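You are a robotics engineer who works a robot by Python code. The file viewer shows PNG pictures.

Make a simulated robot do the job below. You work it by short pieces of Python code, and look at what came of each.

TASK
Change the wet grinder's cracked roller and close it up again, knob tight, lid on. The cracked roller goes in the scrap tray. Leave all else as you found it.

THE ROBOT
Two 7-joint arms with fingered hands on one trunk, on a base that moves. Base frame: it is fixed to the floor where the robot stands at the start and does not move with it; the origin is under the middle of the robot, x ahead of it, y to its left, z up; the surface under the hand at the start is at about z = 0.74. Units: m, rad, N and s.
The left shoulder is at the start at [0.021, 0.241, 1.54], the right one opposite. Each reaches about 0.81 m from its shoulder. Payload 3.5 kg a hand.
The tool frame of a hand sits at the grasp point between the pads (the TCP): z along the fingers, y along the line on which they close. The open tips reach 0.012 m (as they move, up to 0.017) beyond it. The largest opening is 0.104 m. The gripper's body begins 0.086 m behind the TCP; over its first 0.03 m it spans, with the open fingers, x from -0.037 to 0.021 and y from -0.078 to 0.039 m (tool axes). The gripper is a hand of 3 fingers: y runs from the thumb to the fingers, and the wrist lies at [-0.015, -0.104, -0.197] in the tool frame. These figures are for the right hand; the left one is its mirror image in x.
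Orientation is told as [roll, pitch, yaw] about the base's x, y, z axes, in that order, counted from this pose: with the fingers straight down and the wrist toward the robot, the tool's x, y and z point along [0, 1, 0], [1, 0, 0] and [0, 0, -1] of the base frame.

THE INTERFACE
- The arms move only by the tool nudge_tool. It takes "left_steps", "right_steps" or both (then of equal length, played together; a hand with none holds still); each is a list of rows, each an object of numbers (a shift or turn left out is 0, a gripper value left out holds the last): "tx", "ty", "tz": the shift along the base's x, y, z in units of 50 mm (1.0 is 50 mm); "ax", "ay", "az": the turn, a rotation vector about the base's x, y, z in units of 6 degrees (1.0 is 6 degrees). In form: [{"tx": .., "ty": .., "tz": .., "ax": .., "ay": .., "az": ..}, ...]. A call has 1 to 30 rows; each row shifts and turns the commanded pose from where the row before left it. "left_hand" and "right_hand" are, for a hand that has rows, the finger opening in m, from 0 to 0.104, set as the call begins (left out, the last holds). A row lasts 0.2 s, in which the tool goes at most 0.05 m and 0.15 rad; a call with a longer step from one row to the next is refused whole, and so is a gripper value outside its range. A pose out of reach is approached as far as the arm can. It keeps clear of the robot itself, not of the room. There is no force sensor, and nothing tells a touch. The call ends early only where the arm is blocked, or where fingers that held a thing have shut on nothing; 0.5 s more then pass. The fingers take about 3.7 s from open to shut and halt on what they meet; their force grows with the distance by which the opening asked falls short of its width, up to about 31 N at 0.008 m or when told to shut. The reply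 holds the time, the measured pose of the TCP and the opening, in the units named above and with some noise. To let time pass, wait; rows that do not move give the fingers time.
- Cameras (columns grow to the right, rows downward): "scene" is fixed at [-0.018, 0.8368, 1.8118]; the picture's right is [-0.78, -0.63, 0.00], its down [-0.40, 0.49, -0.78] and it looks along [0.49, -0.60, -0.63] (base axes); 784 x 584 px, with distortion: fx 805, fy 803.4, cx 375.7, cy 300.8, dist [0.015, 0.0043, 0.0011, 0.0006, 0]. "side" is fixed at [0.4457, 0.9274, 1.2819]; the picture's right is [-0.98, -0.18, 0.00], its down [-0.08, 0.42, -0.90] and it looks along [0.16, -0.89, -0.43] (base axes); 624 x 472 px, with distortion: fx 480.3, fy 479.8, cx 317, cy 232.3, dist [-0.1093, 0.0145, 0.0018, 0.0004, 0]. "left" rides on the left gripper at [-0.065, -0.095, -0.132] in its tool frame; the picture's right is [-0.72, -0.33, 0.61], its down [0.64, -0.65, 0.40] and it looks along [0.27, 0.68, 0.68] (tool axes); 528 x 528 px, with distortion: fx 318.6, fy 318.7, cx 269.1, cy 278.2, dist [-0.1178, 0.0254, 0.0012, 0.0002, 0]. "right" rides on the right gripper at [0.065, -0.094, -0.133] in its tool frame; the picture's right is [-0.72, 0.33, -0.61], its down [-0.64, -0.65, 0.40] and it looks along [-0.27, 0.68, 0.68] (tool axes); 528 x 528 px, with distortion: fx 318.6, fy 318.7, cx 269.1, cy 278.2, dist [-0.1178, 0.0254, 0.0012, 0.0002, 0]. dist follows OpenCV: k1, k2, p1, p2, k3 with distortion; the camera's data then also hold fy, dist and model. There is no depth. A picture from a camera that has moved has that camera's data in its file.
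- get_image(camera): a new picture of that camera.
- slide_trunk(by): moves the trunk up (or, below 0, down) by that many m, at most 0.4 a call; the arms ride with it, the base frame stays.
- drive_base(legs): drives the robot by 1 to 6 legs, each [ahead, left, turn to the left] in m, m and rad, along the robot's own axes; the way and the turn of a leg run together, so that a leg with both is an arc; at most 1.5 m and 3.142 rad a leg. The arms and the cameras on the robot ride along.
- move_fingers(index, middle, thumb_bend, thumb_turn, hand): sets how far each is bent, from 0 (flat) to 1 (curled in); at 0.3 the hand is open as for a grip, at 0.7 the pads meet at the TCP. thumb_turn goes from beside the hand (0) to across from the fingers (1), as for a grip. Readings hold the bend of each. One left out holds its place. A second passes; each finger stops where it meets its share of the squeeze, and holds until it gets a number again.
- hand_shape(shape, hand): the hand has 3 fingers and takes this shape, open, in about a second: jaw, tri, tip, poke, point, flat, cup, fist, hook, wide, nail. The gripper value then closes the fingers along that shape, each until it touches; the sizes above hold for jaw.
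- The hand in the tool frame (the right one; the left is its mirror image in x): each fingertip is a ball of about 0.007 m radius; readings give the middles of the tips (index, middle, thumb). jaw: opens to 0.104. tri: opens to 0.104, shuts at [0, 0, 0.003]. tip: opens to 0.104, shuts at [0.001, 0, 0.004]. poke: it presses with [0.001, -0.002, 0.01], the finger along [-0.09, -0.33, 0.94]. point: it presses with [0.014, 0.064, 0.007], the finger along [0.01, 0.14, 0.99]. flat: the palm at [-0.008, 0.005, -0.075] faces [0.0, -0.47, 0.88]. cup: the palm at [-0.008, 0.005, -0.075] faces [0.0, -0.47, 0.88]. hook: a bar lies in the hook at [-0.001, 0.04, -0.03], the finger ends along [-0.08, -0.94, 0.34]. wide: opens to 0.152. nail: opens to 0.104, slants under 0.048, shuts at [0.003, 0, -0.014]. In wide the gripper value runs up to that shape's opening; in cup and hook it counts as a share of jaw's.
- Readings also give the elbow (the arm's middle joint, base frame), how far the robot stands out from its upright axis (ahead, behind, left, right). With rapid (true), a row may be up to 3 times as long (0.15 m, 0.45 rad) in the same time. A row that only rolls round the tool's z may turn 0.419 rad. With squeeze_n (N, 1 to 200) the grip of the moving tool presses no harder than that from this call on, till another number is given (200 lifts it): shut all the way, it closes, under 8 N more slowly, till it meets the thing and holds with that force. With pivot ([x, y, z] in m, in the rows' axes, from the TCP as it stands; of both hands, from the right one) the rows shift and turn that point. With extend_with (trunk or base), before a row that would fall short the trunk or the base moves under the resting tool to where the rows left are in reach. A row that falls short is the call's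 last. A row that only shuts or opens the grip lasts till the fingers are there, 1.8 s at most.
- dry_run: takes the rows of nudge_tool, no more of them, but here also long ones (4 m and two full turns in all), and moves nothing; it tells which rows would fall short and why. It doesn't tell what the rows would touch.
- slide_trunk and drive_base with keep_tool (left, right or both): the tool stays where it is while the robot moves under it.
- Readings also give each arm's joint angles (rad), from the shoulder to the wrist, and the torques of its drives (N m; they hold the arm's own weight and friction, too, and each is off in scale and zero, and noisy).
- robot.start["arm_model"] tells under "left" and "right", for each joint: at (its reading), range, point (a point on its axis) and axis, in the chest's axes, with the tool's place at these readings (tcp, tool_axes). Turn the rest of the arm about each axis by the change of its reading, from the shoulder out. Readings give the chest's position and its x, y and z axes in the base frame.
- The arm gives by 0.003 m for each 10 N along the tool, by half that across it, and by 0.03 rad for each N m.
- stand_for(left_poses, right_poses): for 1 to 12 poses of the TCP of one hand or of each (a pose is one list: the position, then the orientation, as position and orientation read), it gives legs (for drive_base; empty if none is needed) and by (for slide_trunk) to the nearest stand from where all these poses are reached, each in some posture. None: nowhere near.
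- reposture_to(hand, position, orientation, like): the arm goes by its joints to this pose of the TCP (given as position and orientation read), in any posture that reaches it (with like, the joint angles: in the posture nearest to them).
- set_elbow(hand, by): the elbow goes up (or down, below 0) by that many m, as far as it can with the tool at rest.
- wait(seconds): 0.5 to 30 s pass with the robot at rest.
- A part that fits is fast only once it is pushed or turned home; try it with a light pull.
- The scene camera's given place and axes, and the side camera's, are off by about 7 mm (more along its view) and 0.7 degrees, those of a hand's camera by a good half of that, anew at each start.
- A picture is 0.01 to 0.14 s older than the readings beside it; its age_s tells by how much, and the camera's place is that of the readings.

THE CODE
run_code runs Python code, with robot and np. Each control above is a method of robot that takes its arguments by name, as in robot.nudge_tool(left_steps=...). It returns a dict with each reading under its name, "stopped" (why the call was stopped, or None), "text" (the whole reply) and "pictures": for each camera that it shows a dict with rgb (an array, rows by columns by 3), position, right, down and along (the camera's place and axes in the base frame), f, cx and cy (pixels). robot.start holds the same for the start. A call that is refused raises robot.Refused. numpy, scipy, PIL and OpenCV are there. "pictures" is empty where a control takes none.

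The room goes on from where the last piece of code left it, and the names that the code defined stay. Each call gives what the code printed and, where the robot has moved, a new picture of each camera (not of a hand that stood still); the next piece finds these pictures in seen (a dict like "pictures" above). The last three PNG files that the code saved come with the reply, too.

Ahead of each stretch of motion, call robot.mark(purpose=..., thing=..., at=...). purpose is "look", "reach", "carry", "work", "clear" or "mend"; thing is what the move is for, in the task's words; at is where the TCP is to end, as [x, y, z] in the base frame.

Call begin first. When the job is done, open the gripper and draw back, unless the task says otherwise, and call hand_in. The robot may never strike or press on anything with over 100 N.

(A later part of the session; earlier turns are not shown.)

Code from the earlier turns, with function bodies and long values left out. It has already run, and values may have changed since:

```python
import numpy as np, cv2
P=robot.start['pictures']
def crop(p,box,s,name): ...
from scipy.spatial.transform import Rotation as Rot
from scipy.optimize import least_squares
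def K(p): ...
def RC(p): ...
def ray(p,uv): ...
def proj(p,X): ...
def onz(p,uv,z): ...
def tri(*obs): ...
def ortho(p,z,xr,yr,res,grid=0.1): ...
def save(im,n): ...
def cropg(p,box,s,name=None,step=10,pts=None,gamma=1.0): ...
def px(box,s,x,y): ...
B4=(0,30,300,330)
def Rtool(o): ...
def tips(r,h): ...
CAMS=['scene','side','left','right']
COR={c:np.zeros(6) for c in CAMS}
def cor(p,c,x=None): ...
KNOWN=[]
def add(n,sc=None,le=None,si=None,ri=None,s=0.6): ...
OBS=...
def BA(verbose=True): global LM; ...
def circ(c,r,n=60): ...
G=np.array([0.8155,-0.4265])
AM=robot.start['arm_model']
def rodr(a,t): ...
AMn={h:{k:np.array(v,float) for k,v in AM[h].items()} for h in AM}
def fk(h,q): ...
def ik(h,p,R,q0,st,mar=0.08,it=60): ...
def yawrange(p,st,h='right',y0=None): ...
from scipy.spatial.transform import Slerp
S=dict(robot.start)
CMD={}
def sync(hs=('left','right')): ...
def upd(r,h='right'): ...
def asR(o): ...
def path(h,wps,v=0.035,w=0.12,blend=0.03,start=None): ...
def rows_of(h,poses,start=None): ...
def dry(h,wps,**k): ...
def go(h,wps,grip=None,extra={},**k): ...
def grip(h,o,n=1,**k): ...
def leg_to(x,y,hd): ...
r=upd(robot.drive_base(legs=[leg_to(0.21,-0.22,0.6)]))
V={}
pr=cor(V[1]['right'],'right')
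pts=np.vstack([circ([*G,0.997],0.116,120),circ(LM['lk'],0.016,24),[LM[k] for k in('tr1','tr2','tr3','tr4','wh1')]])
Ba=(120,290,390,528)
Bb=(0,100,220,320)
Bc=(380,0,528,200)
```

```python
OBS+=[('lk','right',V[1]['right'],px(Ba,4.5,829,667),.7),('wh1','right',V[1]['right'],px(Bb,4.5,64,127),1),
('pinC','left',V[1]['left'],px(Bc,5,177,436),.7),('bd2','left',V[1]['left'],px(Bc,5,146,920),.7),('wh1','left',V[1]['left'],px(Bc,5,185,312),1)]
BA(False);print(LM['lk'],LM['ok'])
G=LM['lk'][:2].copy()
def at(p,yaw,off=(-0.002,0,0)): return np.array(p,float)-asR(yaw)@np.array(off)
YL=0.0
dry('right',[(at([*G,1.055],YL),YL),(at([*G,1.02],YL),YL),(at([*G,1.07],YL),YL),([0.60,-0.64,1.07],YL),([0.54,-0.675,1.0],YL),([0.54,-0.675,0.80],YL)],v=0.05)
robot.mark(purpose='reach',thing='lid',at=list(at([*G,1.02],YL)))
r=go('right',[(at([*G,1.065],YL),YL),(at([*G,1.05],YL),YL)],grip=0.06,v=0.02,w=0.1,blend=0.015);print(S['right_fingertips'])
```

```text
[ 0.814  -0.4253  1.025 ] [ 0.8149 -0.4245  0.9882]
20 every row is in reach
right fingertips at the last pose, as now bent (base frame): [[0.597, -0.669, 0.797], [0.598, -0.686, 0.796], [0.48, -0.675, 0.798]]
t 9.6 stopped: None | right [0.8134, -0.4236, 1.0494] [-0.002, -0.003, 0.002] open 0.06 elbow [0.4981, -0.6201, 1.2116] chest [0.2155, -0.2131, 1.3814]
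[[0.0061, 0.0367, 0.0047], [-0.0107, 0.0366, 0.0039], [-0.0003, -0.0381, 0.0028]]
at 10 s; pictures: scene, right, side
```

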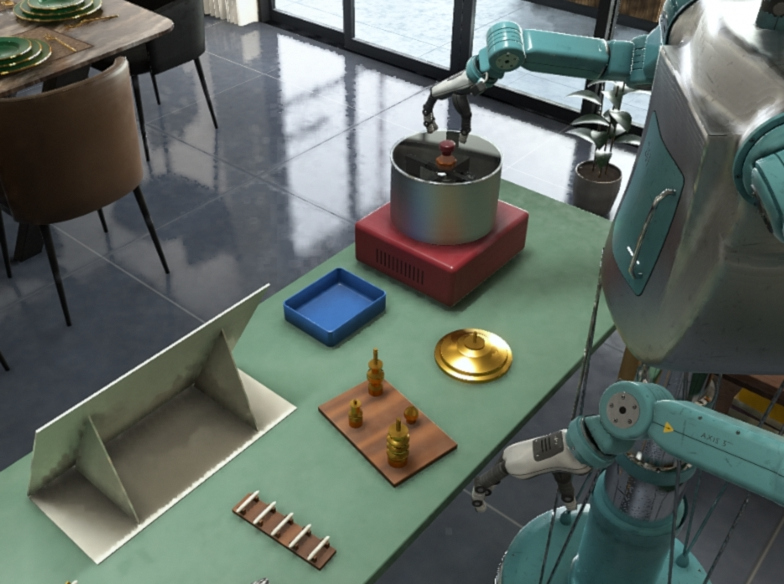

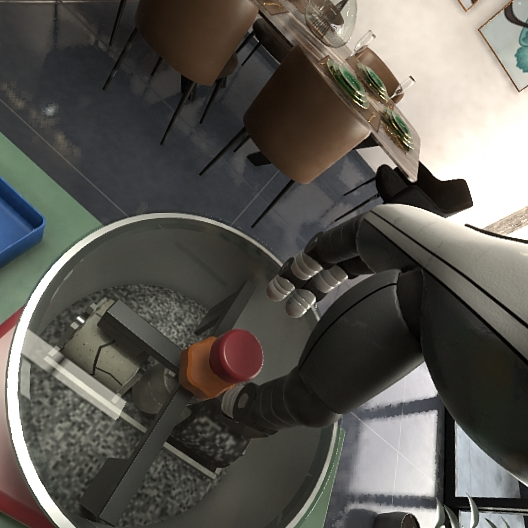

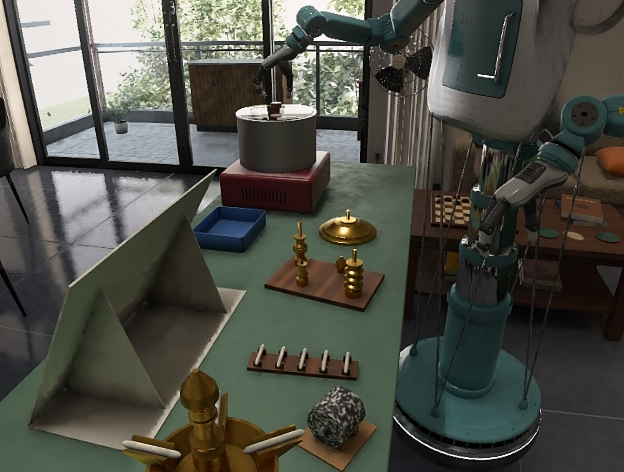

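```python
V[2]=dict(seen);SS={2:dict(S)}
pr=cor(V[2]['right'],'right')
pts=np.vstack([circ([*G,0.997],0.116,120),circ(LM['lk'],0.015,24),tips(S,'right')])
Ba=(20,250,340,528);cropg(pr,Ba,4,'a.png',20,pts,gamma=0.6)
Bb=(160,250,340,430);cropg(pr,Bb,6,'b.png',20,pts,gamma=0.6);
```

```text
at 10 s; pictures: a.png, b.png
```

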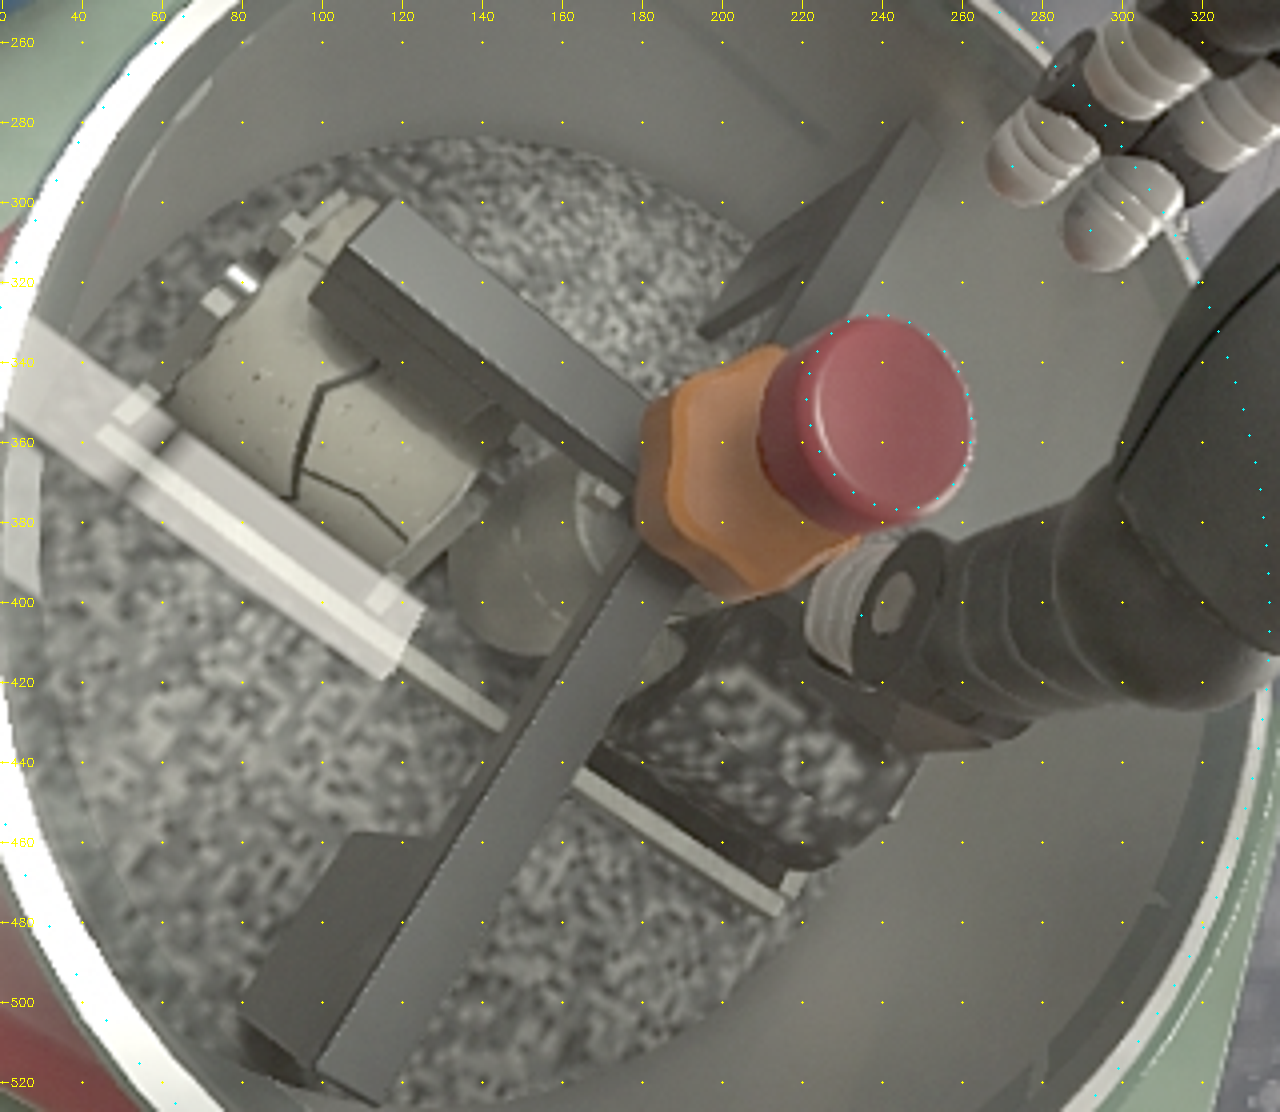

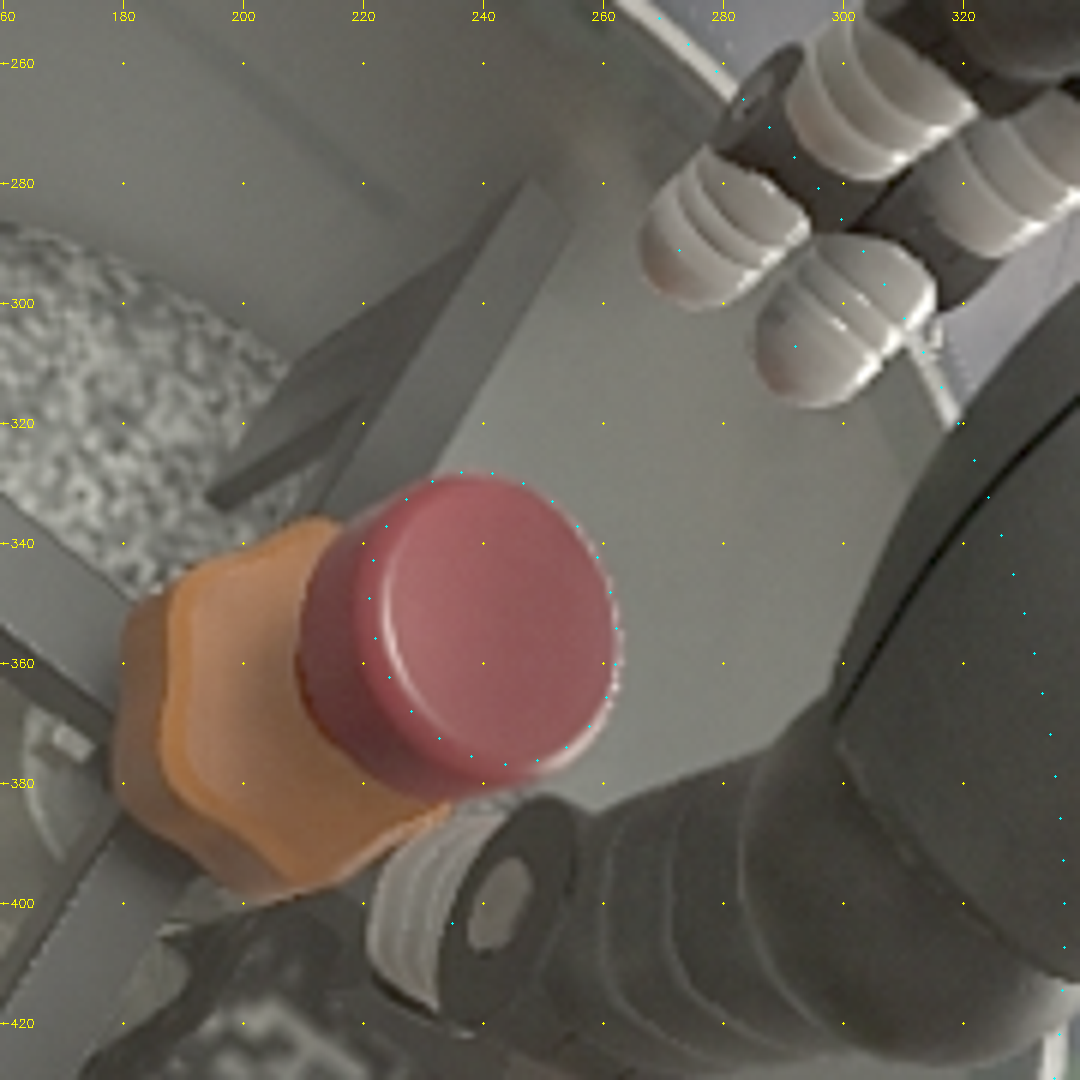

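```python
OBS+=[('lk','right',V[2]['right'],px(Bb,6,494,620),.7)]
go('right',[(at([*G,1.019],YL),YL)],v=0.015)
r=grip('right',0.0,squeeze_n=20);print(S['right_fingertips'],S['right_bend'])
```

```text
t 10.7 stopped: None | right [0.8137, -0.4233, 1.0188] [-0.004, -0.004, 0.004] open 0.0599 elbow [0.4883, -0.6144, 1.2011] chest [0.2155, -0.2131, 1.3814]
t 12.8 stopped: None | right [0.8136, -0.4233, 1.0189] [-0.004, -0.004, 0.002] open 0.0243 elbow [0.4883, -0.6144, 1.2011] chest [0.2155, -0.2131, 1.3814]
[[0.0061, 0.0176, 0.004], [-0.0121, 0.0173, 0.0025], [0.0002, -0.0219, 0.0027]] [0.62, 0.63, 0.59, 1.0]
at 13 s; pictures: scene, right, side
```

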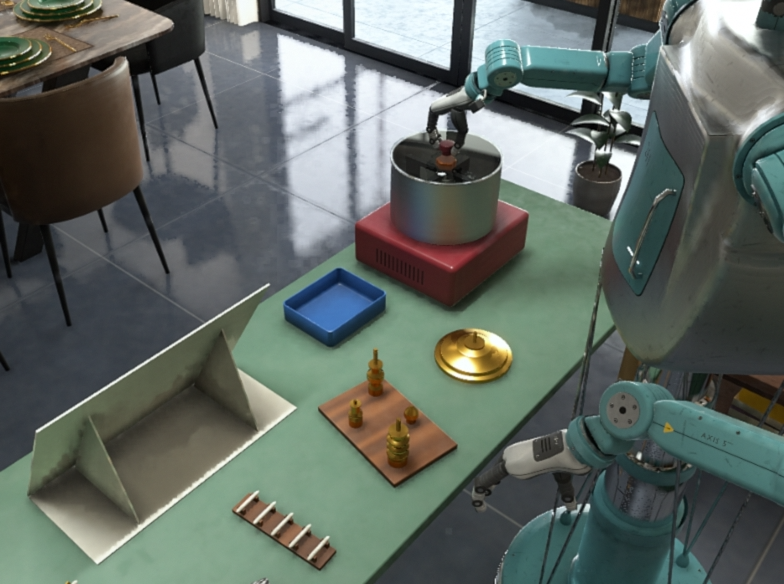

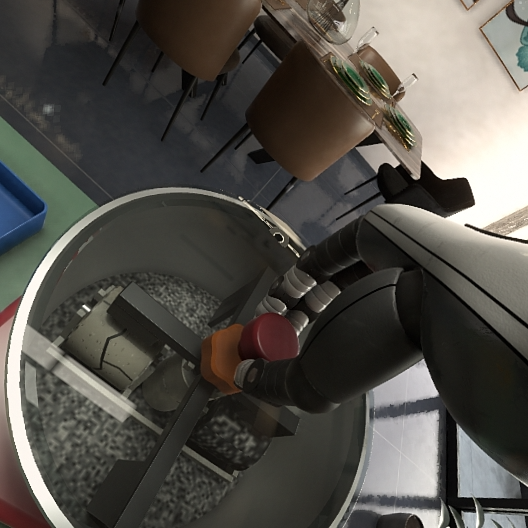

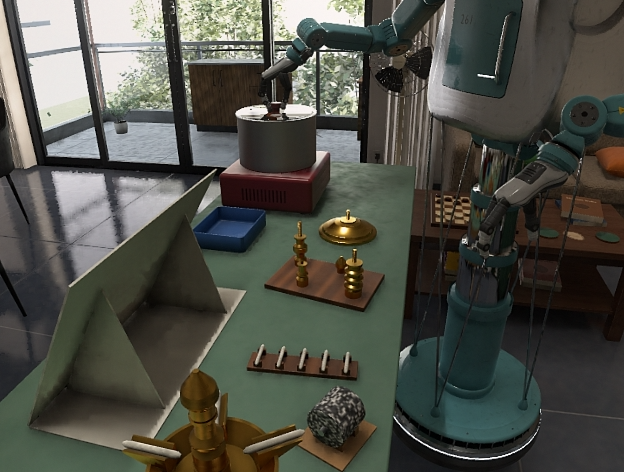

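```python
def keep(n):
    V[n]=dict(seen);SS[n]=dict(S)
keep(3);LIDPOSE=CMD['right']
robot.mark(purpose='carry',thing='lid',at=[0.535,-0.675,0.775])
r=go('right',[(at([*G,1.07],YL),YL)],v=0.012);print(S['right_fingertips'],S['right_joint torques'],SS[3]['right_joint torques'])
```

```text
t 14.4 stopped: None | right [0.8141, -0.4233, 1.0709] [-0.002, -0.004, 0.002] open 0.0211 elbow [0.5034, -0.6215, 1.2215] chest [0.2156, -0.2154, 1.3803]
[[0.006, 0.0172, 0.004], [-0.0117, 0.016, 0.0042], [0.0002, -0.0219, 0.0027]] [5.49, 14.96, 6.09, 2.82, -0.33, 0.34, 0.01] [4.04, 13.39, 5.7, 3.16, -0.27, 0.27, -0.06]
at 14 s; pictures: scene, right, side
```

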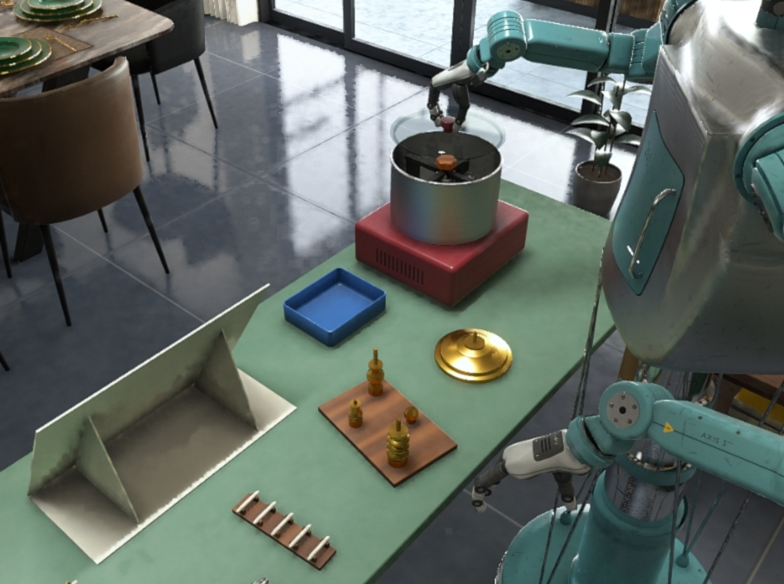

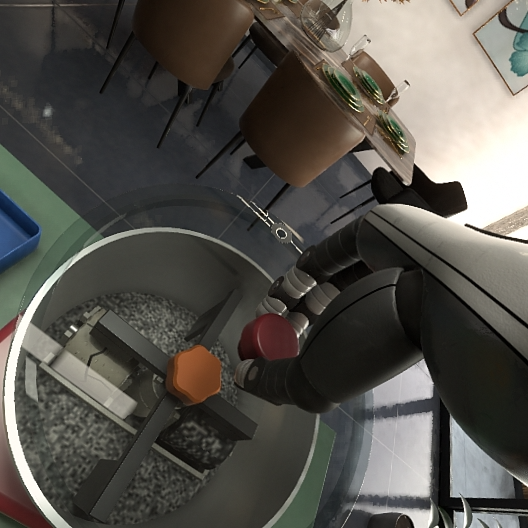

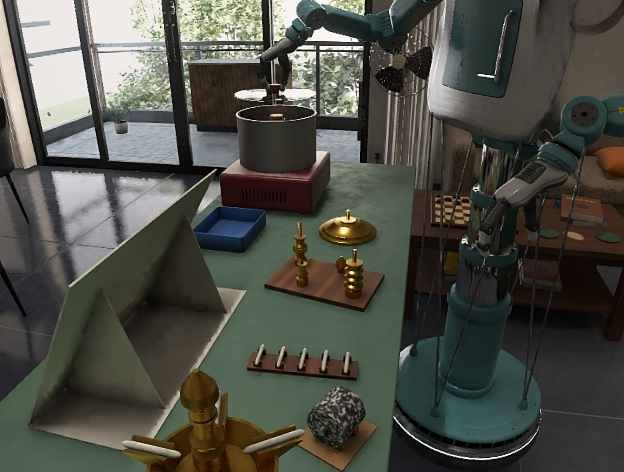

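```python
keep(4)
dz=0.052
pts=np.vstack([circ([*G,0.999+dz],0.118,90),circ([*G,0.987+dz],0.110,45)])
cropg(cor(V[4]['scene'],'scene'),(380,90,520,200),8,'a.png',20,pts,gamma=0.8)
cropg(cor(V[4]['side'],'side'),(225,70,330,130),11,'b.png',20,None,gamma=0.8)
cropg(cor(V[4]['right'],'right'),(0,170,400,528),3,'c.png',40,pts,gamma=0.6);
for uv in [(1060,1142),(622,745)]: print(onz(cor(P['right'],'right'),px(B4,4,*uv),0.746))
```

```text
[ 0.6814 -0.5636  0.746 ]
[ 0.6909 -0.2805  0.746 ]
at 14 s; pictures: a.png, b.png, c.png
```

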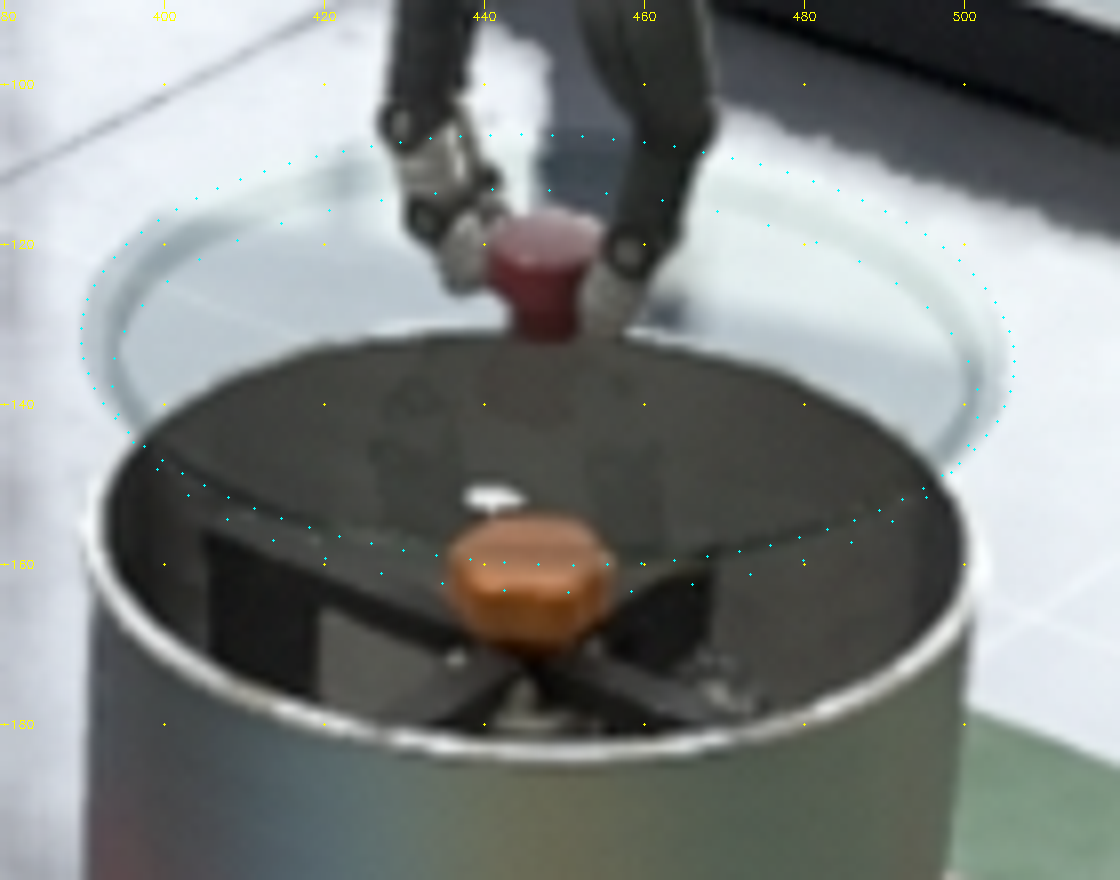

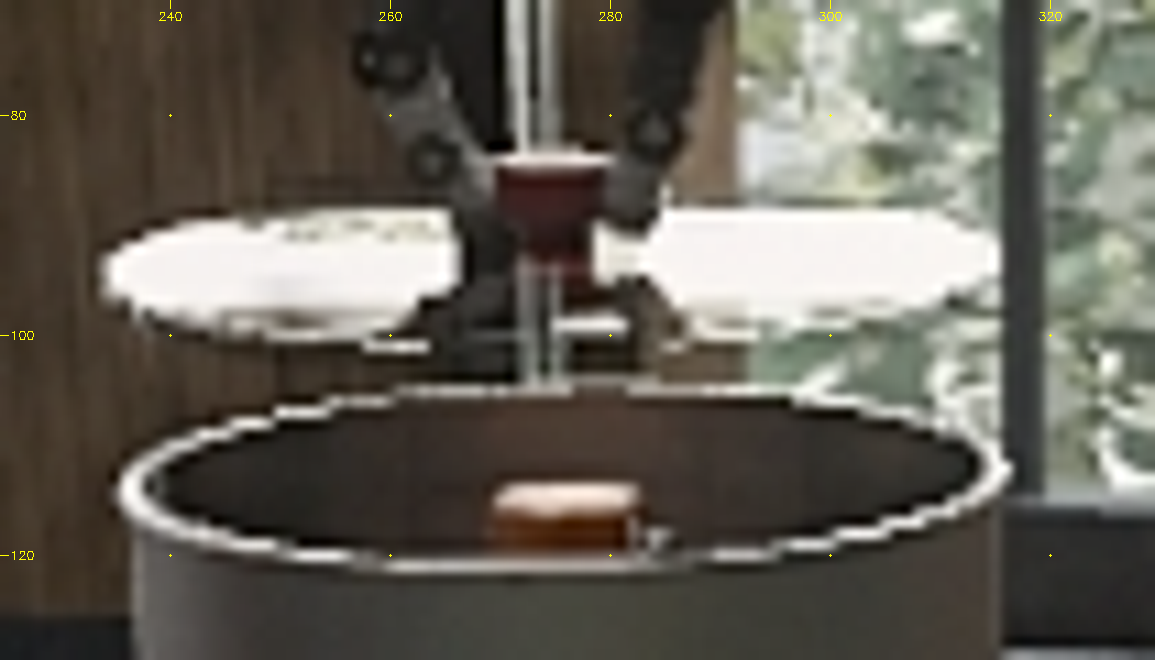

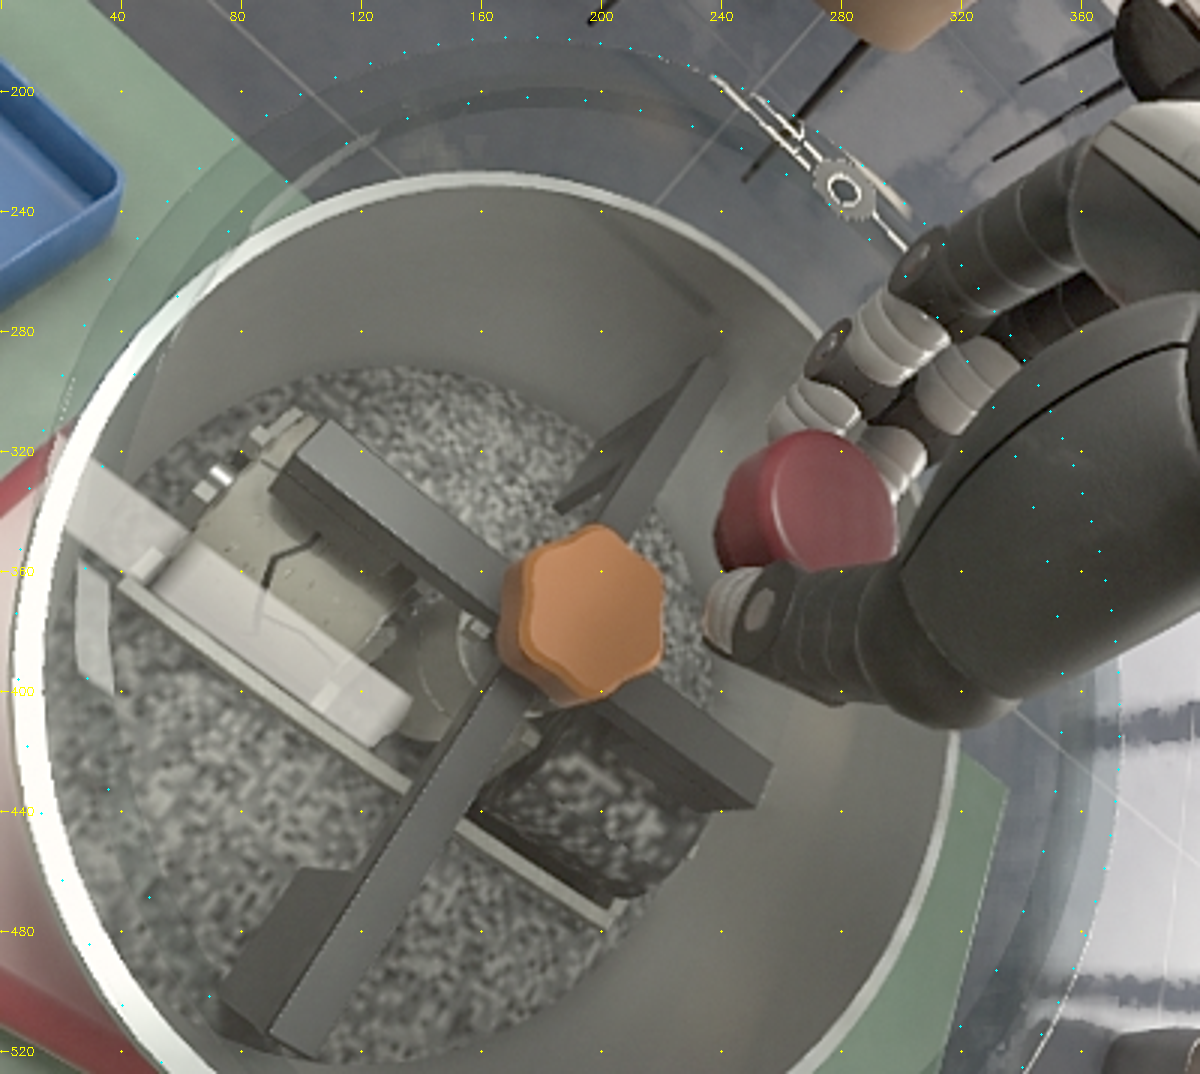

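```python
LP=np.array([0.535,-0.678])
wp=[([0.64,-0.585,1.065],YL),([*LP,0.93],YL),([*LP,0.778],YL)]
dry('right',wp[:-1]+[([*LP,0.765],YL)],v=0.035)
r=go('right',wp,v=0.033,blend=0.05);print(S['right_fingertips'],S['right_joint torques'],S['right_joint angles'])
```

```text
19 every row is in reach
right fingertips at the last pose, as now bent (base frame): [[0.551, -0.672, 0.761], [0.55, -0.69, 0.761], [0.512, -0.678, 0.762]]
t 18.5 stopped: None | right [0.5324, -0.6777, 0.7776] [-0.003, 0.003, 0.001] open 0.0212 elbow [0.2529, -0.5708, 1.1514] chest [0.2156, -0.2145, 1.3803]
[[0.006, 0.0172, 0.004], [-0.0123, 0.0176, 0.0043], [0.0002, -0.0219, 0.0027]] [-5.98, 8.24, 4.29, 3.02, 0.23, 0.27, 0.05] [-0.737, 0.175, 0.805, 1.267, 1.518, -0.469, -1.086]
at 19 s; pictures: scene, right, side
```

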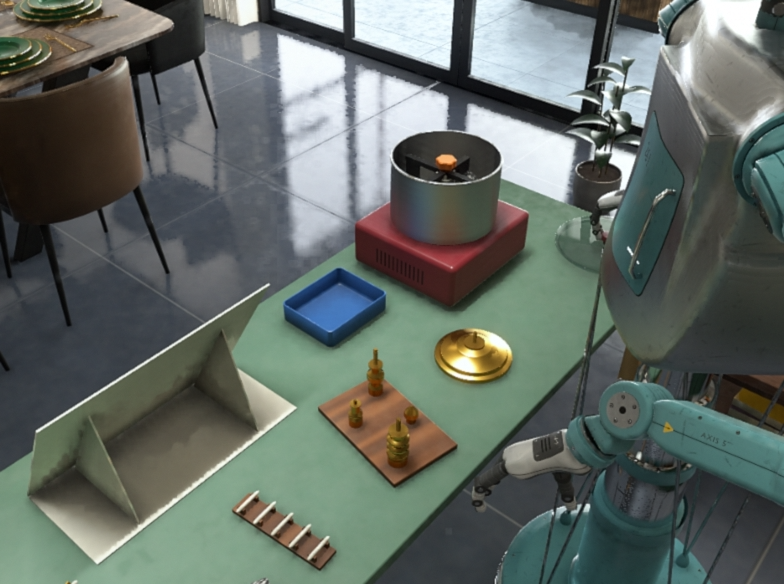

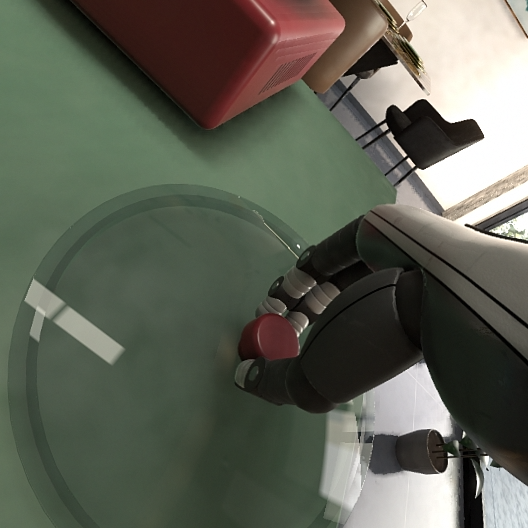

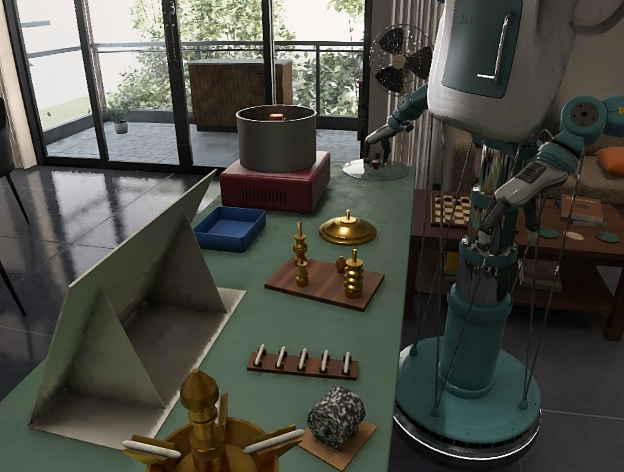

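```python
keep(5)
def force(s,ref,h='right'):
    P_,R_,ps,ax=fk(h,np.array(s[h+'_joint angles']));J=np.cross(ax,P_-ps)
    dt=np.array(s[h+'_joint torques'])-np.array(ref[h+'_joint torques']);w=1/np.array([.4,.4,.3,.3,.1,.1,.1])
    F=-np.linalg.lstsq(J*w[:,None],dt*w,rcond=None)[0]
    return (np.array(s['chest axes']).T@F).round(1)
ref=dict(S)
for z in(0.769,0.766,0.763):
    go('right',[([*LP,z],YL)],v=0.006);F=force(S,ref);print(F,S['right_joint torques'],S['right_fingertips'])
    if F[2]>2.5:break
```

```text
t 19.4 stopped: None | right [0.5329, -0.6782, 0.7695] [-0.005, 0.003, 0.001] open 0.0212 elbow [0.2561, -0.5669, 1.1486] chest [0.2155, -0.2145, 1.3803]
[-1.  -0.4  1.8] [-5.16, 8.26, 3.97, 2.97, 0.27, 0.18, 0.02] [[0.006, 0.0172, 0.004], [-0.0123, 0.0176, 0.0043], [0.0002, -0.0219, 0.0027]]
t 20.0 stopped: None | right [0.5331, -0.6768, 0.7686] [-0.005, 0.003, 0.001] open 0.0212 elbow [0.2593, -0.5624, 1.148] chest [0.2152, -0.2142, 1.3804]
[-1.8 -0.5  4.8] [-4.55, 7.72, 3.56, 2.4, 0.26, 0.12, -0.03] [[0.006, 0.0172, 0.004], [-0.0116, 0.0159, 0.0045], [0.0002, -0.0219, 0.0027]]
at 20 s; pictures: scene, right, side
```

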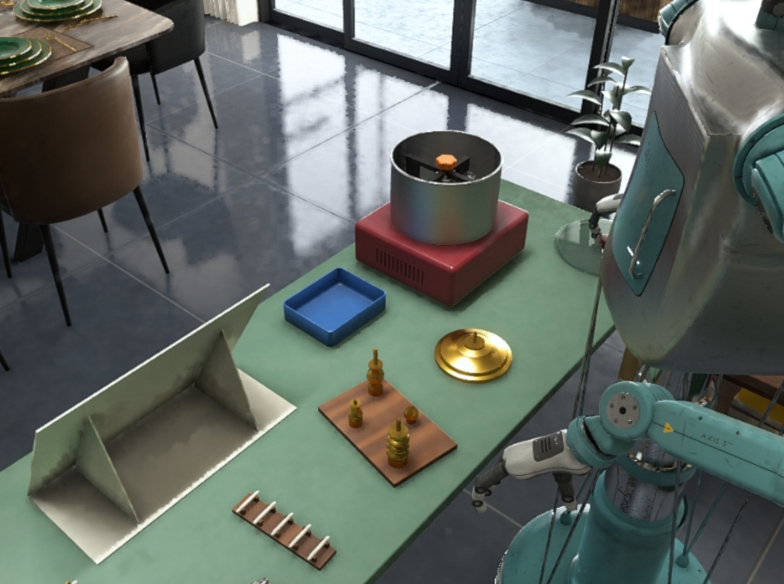

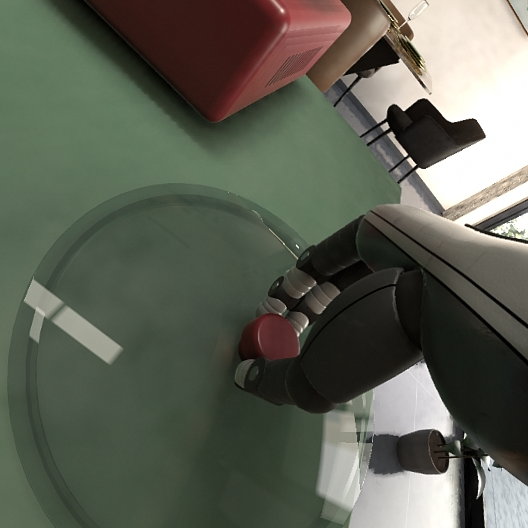

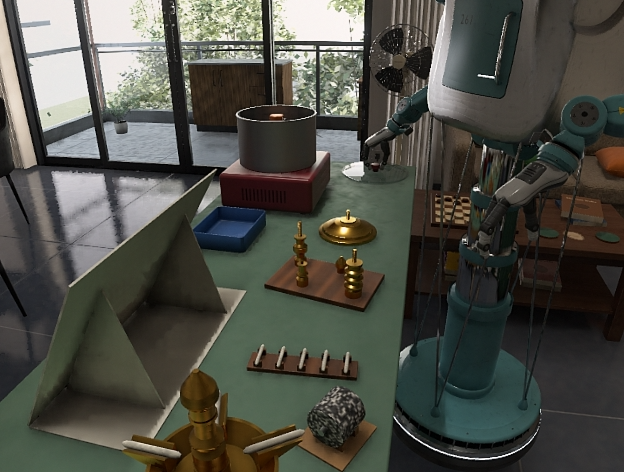

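```python
keep(6)
b1=(120,290);b2=(20,250);b4=(0,170)
def R_(n): return cor(V[n]['right'],'right')
def addr(name,*obs,s=0.7):
    for n,b,sc,x,y in obs: OBS.append((name,'right',V[n]['right'],px(b,sc,x,y),s))
addr('yL1',(1,b1,4.5,447,325),(2,b2,4,349,247),(4,b4,3,295,453))
addr('yL2',(1,b1,4.5,498,306),(2,b2,4,396,199),(4,b4,3,328,419))
addr('yR2',(1,b1,4.5,789,1026),(4,b4,3,774,766))
addr('yN1',(2,b2,4,316,1068),(4,b4,3,269,1030))
addr('slotA',(1,b1,4.5,297,322),(2,b2,4,218,303),(4,b4,3,205,490),s=1)
addr('slotB',(1,b1,4.5,385,293),(2,b2,4,294,228),(4,b4,3,262,434),s=1)
addr('ok',(4,b4,3,594,606))
BA()
```

```text
ok side [1.2617 0.0115]
yL1 right [-1.9101  0.4428]
yL1 right [ 1.3661 -0.5571]
yL2 right [-1.9285  0.4248]
yL2 right [ 1.3629 -0.4977]
yN1 right [-1.3146  1.1392]
yN1 right [ 1.5678 -1.287 ]
slotA right [-1.8352  0.4776]
slotA right [ 1.3809 -0.7777]
known scene [-0.4671  1.6928]
{'scene': array([-0.0053, -0.0005, -0.0031, -0.0027, -0.0052,  0.0162]), 'side': array([ 0.0032, -0.0025, -0.0063, -0.0008, -0.0003, -0.001 ]), 'left': array([ 0.0055,  0.0045, -0.0014, -0.0047,  0.002 ,  0.0001]), 'right': array([-0.0031,  0.0001,  0.003 , -0.002 ,  0.0004, -0.003 ])}
bd1 [0.4647 0.0204 0.7479]
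bd2 [0.4973 0.1545 0.7487]
bd3 [0.7108 0.1027 0.7473]
bd4 [ 0.6781 -0.0306  0.7485]
cr1 [0.4516 0.4372 0.7419]
cr2 [0.4902 0.5185 0.7424]
lk [ 0.8119 -0.424   1.026 ]
ok [ 0.8102 -0.4225  0.9899]
pinA [ 0.5707 -0.1901  0.8036]
pinAb [ 0.5703 -0.1905  0.7791]
pinB [0.6529 0.0105 0.8554]
pinC [0.5224 0.113  0.8524]
slotA [ 0.8019 -0.3332  0.9196]
slotB [ 0.8193 -0.3349  0.9298]
tc [ 0.3936 -0.807   0.7353]
tr1 [ 0.7948 -0.2002  0.7834]
tr2 [ 0.925  -0.2063  0.7824]
tr3 [ 0.9324 -0.0436  0.7833]
tr4 [ 0.8038 -0.0376  0.7827]
wh1 [0.7444 0.1239 0.7412]
yL1 [ 0.8052 -0.3466  0.9706]
yL2 [ 0.8146 -0.3472  0.9757]
yN1 [ 0.7083 -0.4167  0.9575]
yR2 [ 0.8082 -0.4927  0.9778]
at 20 s; pictures: none, as the robot has not moved
```

```python
G=LM['ok'][:2].copy()
def gam(im,g): return (255*(im/255.)**g).astype(np.uint8)
def od(p,z,h=0.13,res=0.0003,c=None,grid=0.02,g=0.6):
    c=G if c is None else c
    return gam(ortho(p,z,(c[0]-h,c[0]+h),(c[1]-h,c[1]+h),res,grid),g)
save(od(R_(4),LM['ok'][2],0.04,0.0001,grid=0.01),'a.png')
save(od(R_(4),LM['yL1'][2]),'b.png')
cropg(R_(3),(40,260,320,528),4,'c.png',20,gamma=0.55);
```

```text
at 20 s; pictures: a.png, b.png, c.png
```

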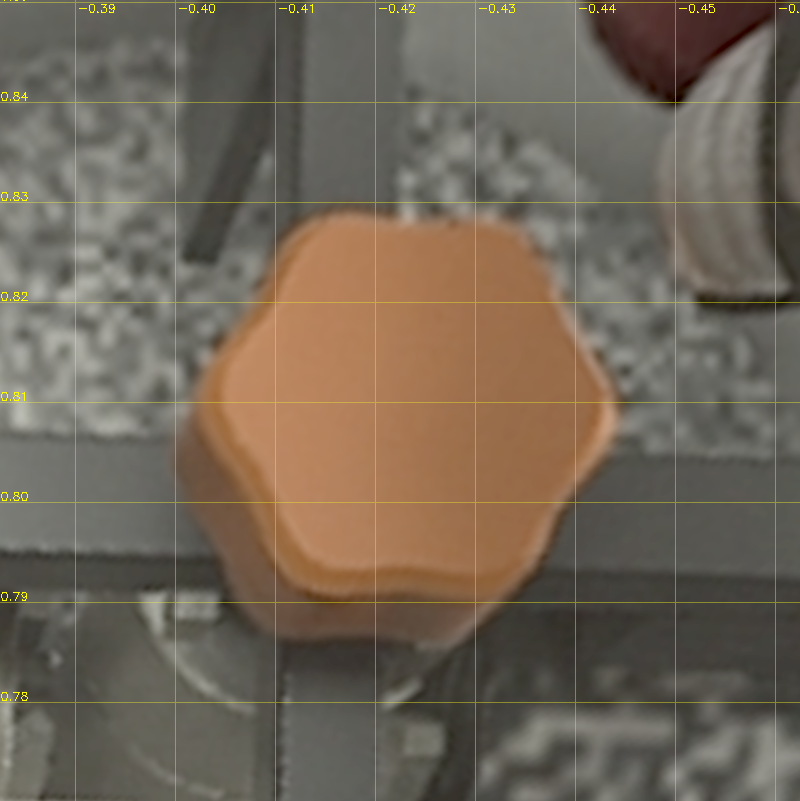

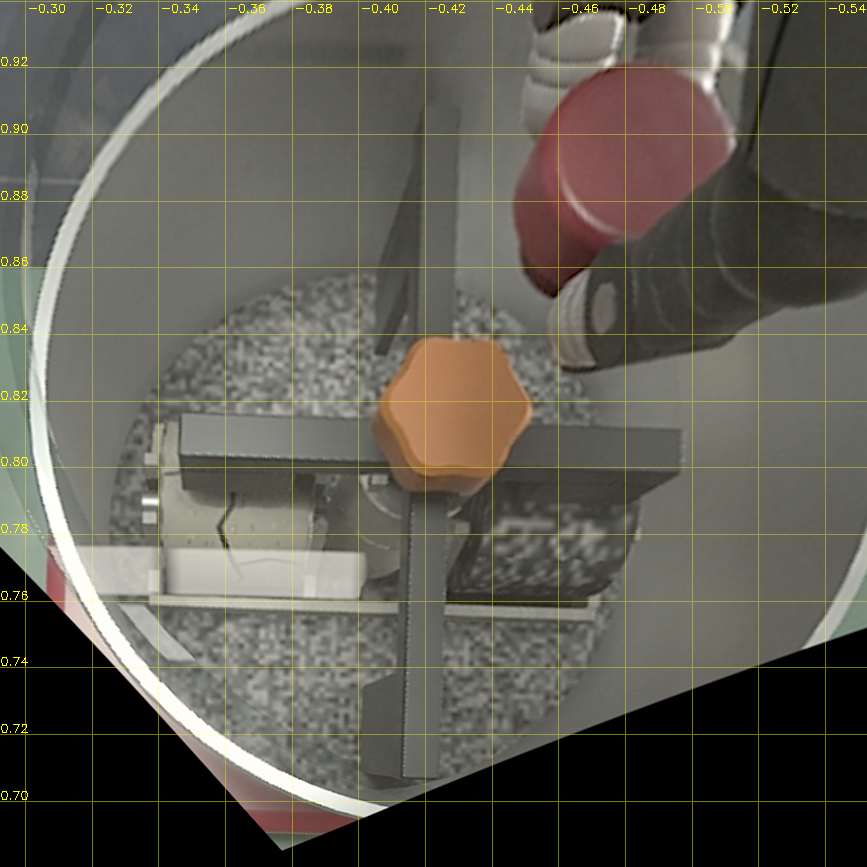

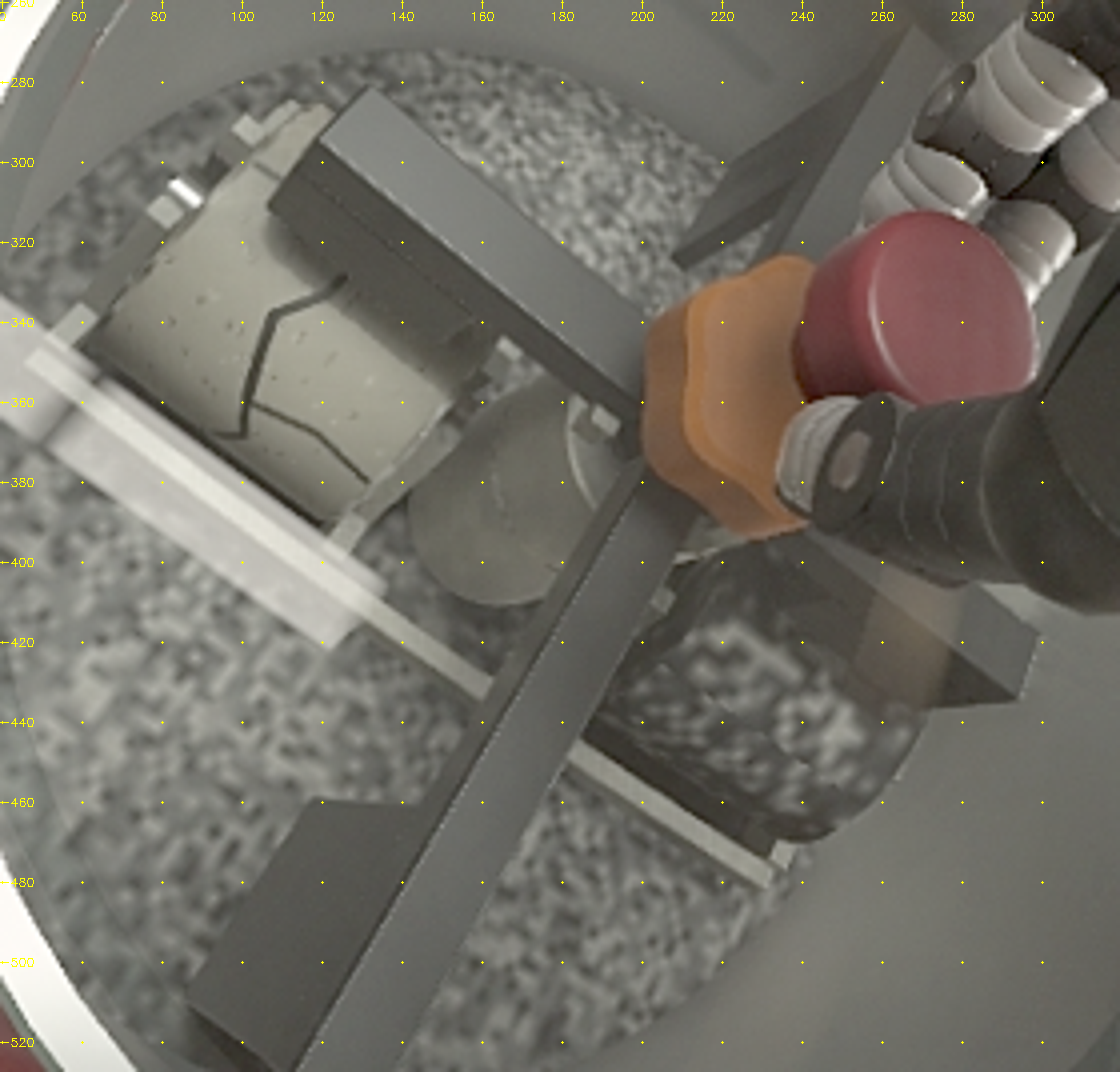

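```python
from scipy.ndimage import map_coordinates
def projf(p,X):
    c=(np.atleast_2d(X)-p['position'])@RC(p).T
    x=c[:,0]/c[:,2];y=c[:,1]/c[:,2];r2=x*x+y*y;k1,k2,p1,p2,_=p['dist'];f=1+k1*r2+k2*r2*r2
    return np.stack([(x*f+2*p1*x*y+p2*(r2+2*x*x))*p['f']+p['cx'],(y*f+p1*(r2+2*y*y)+2*p2*x*y)*p['fy']+p['cy']],1)
DR=np.array([0.813,-0.4245,0.997,0.114])
def rimpts(p,n=90,w=10,thr=25):
    g=np.asarray(p['rgb']).astype(float).min(2);a=np.linspace(0,2*np.pi,n,endpoint=False)
    uv=projf(p,circ(DR[:3],DR[3],n));t=np.roll(uv,-1,0)-np.roll(uv,1,0);nn=np.stack([t[:,1],-t[:,0]],1);nn/=np.linalg.norm(nn,axis=1)[:,None];out=[]
    s=np.arange(-w-4,w+4.01,.25)
    for i in range(n):
        L=uv[i]+s[:,None]*nn[i]
        if uv[i].min()<6 or uv[i,0]>g.shape[1]-7 or uv[i,1]>g.shape[0]-7: continue
        v=map_coordinates(g,[L[:,1],L[:,0]],order=1,mode='nearest');k=16+np.argmax(v[16:-16])
        l=v[:k].min();r_=v[k:].min();l=np.percentile(v[:k],25);r_=np.percentile(v[k:],25)
        if v[k]-max(l,r_)<thr: continue
        i0=k
        while i0>0 and v[i0]>(v[k]+l)/2:i0-=1
        i1=k
        while i1<len(v)-1 and v[i1]>(v[k]+r_)/2:i1+=1
        out.append([a[i],*(L[i0]+L[i1])/2])
    out=np.array(out)
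    for _ in range(3):
        idx=np.round(out[:,0]/(2*np.pi)*n).astype(int);d=((out[:,1:]-uv[idx])*nn[idx]).sum(1)
        A=np.stack([np.ones(len(out)),np.cos(out[:,0]),np.sin(out[:,0]),np.cos(2*out[:,0]),np.sin(2*out[:,0])],1)
        x=least_squares(lambda x:np.r_[A@x-d,0.1*x],np.zeros(5),loss='cauchy',f_scale=.5).x
        out=out[np.abs(A@x-d)<0.9]
    return out
RIM=[];DP={}
def corv(p,c,x=None,d=None):
    q=cor(p,c,x);d=DP.get(id(p)) if d is None else d
    if d is not None:
        R=rodr(d[:3]/(np.linalg.norm(d[:3])+1e-12),np.linalg.norm(d[:3]))
        q['right'],q['down'],q['along']=RC(q)@R.T;q['position']=q['position']+d[3:]
    return q
def R_(n): return corv(V[n]['right'],'right')
def rimres(q,pts,D):
    a=pts[:,0];X=lambda a:D[:3]+D[3]*np.stack([np.cos(a),np.sin(a),0*a],1)
    u=projf(q,X(a));t=projf(q,X(a+.01))-projf(q,X(a-.01));t/=np.linalg.norm(t,axis=1)[:,None];e=pts[:,1:]-u
    return e[:,0]*t[:,1]-e[:,1]*t[:,0]
EXTRA=[lambda L,D:(L['ok'][:2]-D[:2])/0.0003,lambda L,D:(L['lk'][:2]-D[:2])/0.001,lambda L,D:np.array([L[k][2]-L['yL1'][2] for k in('yL2','yR2','yN1')])/0.0005]
def BA(verbose=True):
    global LM,DR
    names=sorted({o[0] for o in OBS}); X0=[LM[n] if n in LM else tri(*[(corv(o[2],o[1]),o[3]) for o in OBS if o[0]==n])[0] for n in names]
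    pics={id(o[2]):(o[2],o[1]) for o in OBS+KNOWN};pics.update({id(p):(p,c) for c,p,_ in RIM})
    hv=[k for k,(p,c) in pics.items() if c in('left','right')];n1=28+6*len(hv)
    byp={k:[o for o in OBS if id(o[2])==k] for k in pics};memo={}
    def f(x,rep=False):
        C={c:x[6*i:6*i+6] for i,c in enumerate(CAMS)};D=x[24:28];dp=dict(zip(hv,x[28:n1].reshape(-1,6)));L=dict(zip(names,x[n1:].reshape(-1,3)));r=[];Q={}
        for k,(p,c) in pics.items():
            key=(k,C[c].tobytes(),dp[k].tobytes() if k in dp else 0)
            if key not in memo: memo[key]=corv(p,c,C[c],dp.get(k))
            Q[k]=memo[key];os=byp[k]
            if os:
                e=projf(Q[k],np.array([L[o[0]] for o in os]))-np.array([o[3] for o in os]);r.append((e/np.array([o[4] for o in os])[:,None]).ravel())
                if rep:[print(o[0],c,ee) for o,ee in zip(os,e) if np.abs(ee).max()>1.2]
        for X,c,p,uv,s in KNOWN: r.append((projf(Q[id(p)],X)[0]-uv)/s)
        for c,p,pts in RIM:
            e=rimres(Q[id(p)],pts,D);r.append(e/1.2)
            if rep:print('rim',c,len(e),e.std().round(2))
        for c in CAMS:
            k=1 if c in('scene','side') else .55
            r+=[C[c][:3]/(0.009*k),C[c][3:]/(np.array([.006,.006,.009])*k)]
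        for k in hv: r+=[dp[k][:3]/0.004,dp[k][3:]/0.001]
        r+=[np.ravel(g(L,D)) for g in EXTRA]
        return np.concatenate(r)
    s=least_squares(f,np.concatenate([COR[c] for c in CAMS]+[DR]+[DP.get(k,np.zeros(6)) for k in hv]+[np.ravel(X0)]),x_scale=0.01,loss='soft_l1',f_scale=2,max_nfev=15)
    for i,c in enumerate(CAMS): COR[c]=s.x[6*i:6*i+6]
    DR=s.x[24:28];DP.update(zip(hv,s.x[28:n1].reshape(-1,6)));LM=dict(zip(names,s.x[n1:].reshape(-1,3)))
    if verbose:
        f(s.x,True); print(COR['right'],'drum',DR); [print(k,v) for k,v in LM.items() if k[:2] not in('bd','tr','pi','wh')]
        [print('view',n,DP[id(V[n]['right'])]) for n in V if id(V[n]['right']) in DP]
for n in(1,2,3,4): RIM.append(('right',V[n]['right'],rimpts(R_(n))))
RIM.append(('scene',V[6]['scene'],rimpts(cor(V[6]['scene'],'scene'),w=2,thr=60)))
b3=(40,260)
addr('yL1',(3,b3,4,319,140));addr('yL2',(3,b3,4,371,86));addr('yR2',(3,b3,4,1040,633));addr('slotA',(3,b3,4,166,210),s=1);addr('slotB',(3,b3,4,248,128),s=1)
BA()
```

```text
rim right 44 0.29
rim right 54 0.13
rim right 32 0.39
rim right 51 0.14
rim scene 37 0.12
[-0.0009  0.0018  0.0029 -0.0016 -0.0009 -0.0034] drum [ 0.8114 -0.4231  0.9989  0.1139]
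cr1 [0.4517 0.4369 0.7423]
cr2 [0.4904 0.5182 0.7428]
lk [ 0.8115 -0.4233  1.0261]
ok [ 0.8115 -0.4229  0.9896]
slotA [ 0.8027 -0.3324  0.9177]
slotB [ 0.8201 -0.3339  0.9275]
tc [ 0.3932 -0.807   0.7353]
yL1 [ 0.8061 -0.3459  0.9688]
yL2 [ 0.8183 -0.3464  0.9689]
yN1 [ 0.7086 -0.4133  0.9688]
yR2 [ 0.8134 -0.498   0.9688]
view 1 [-0.0009  0.0004 -0.0005 -0.0004  0.0002 -0.0005]
view 2 [ 0.0012  0.0026  0.0019 -0.0005 -0.0001 -0.    ]
view 3 [-0.      0.0007 -0.0009  0.0002  0.0002  0.0005]
view 4 [-0.0003 -0.0021  0.001   0.0004 -0.0004  0.0002]
at 20 s; pictures: none, as the robot has not moved
```

```python
G=np.array([0.8118,-0.423])
def turnposes(c,z0,z1,y0,y1,step=0.2,off=(-0.002,-0.001,0),ease=True):
    n=int(np.ceil(abs(y1-y0)/step))+(1 if ease else 0);wt=np.ones(n)
    if ease and n>2: wt[0]=wt[-1]=.5
    s=np.cumsum(wt)/wt.sum()
    return [(at([*c,z0+(z1-z0)*k],y0+(y1-y0)*k,off),asR(y0+(y1-y0)*k)) for k in s]
def dryp(h,poses):
    t=robot.dry_run(**{h+'_steps':rows_of(h,[(np.array(p,float),asR(o)) for p,o in poses])})['text'];print(len(poses),t.split('right fingertips')[0])
for y0,y1 in((-2.13,2.6),(-1.08,2.6)):
    ps=[([*LP,0.85],0.),([0.62,-0.6,1.04],y0*.4),([*G,1.04],y0),([*G,0.986],y0)]+turnposes(G,.986,.986,y0,y1,0.25,ease=False)
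    dryp('right',ps);print([round(Rot.from_matrix(asR(o)@asR(0.).T).as_euler('xyz')[2],2) for p,o in ps])
```

```text
23 every row is in reach

[np.float64(0.0), np.float64(-0.85), np.float64(-2.13), np.float64(-2.13), np.float64(-1.88), np.float64(-1.63), np.float64(-1.38), np.float64(-1.13), np.float64(-0.89), np.float64(-0.64), np.float64(-0.39), np.float64(-0.14), np.float64(0.11), np.float64(0.36), np.float64(0.61), np.float64(0.86), np.float64(1.11), np.float64(1.36), np.float64(1.6), np.float64(1.85), np.float64(2.1), np.float64(2.35), np.float64(2.6)]
19 every row is in reach

[np.float64(0.0), np.float64(-0.43), np.float64(-1.08), np.float64(-1.08), np.float64(-0.83), np.float64(-0.59), np.float64(-0.34), np.float64(-0.1), np.float64(0.15), np.float64(0.39), np.float64(0.64), np.float64(0.88), np.float64(1.13), np.float64(1.37), np.float64(1.62), np.float64(1.86), np.float64(2.11), np.float64(2.35), np.float64(2.6)]
at 20 s; pictures: scene, side
```

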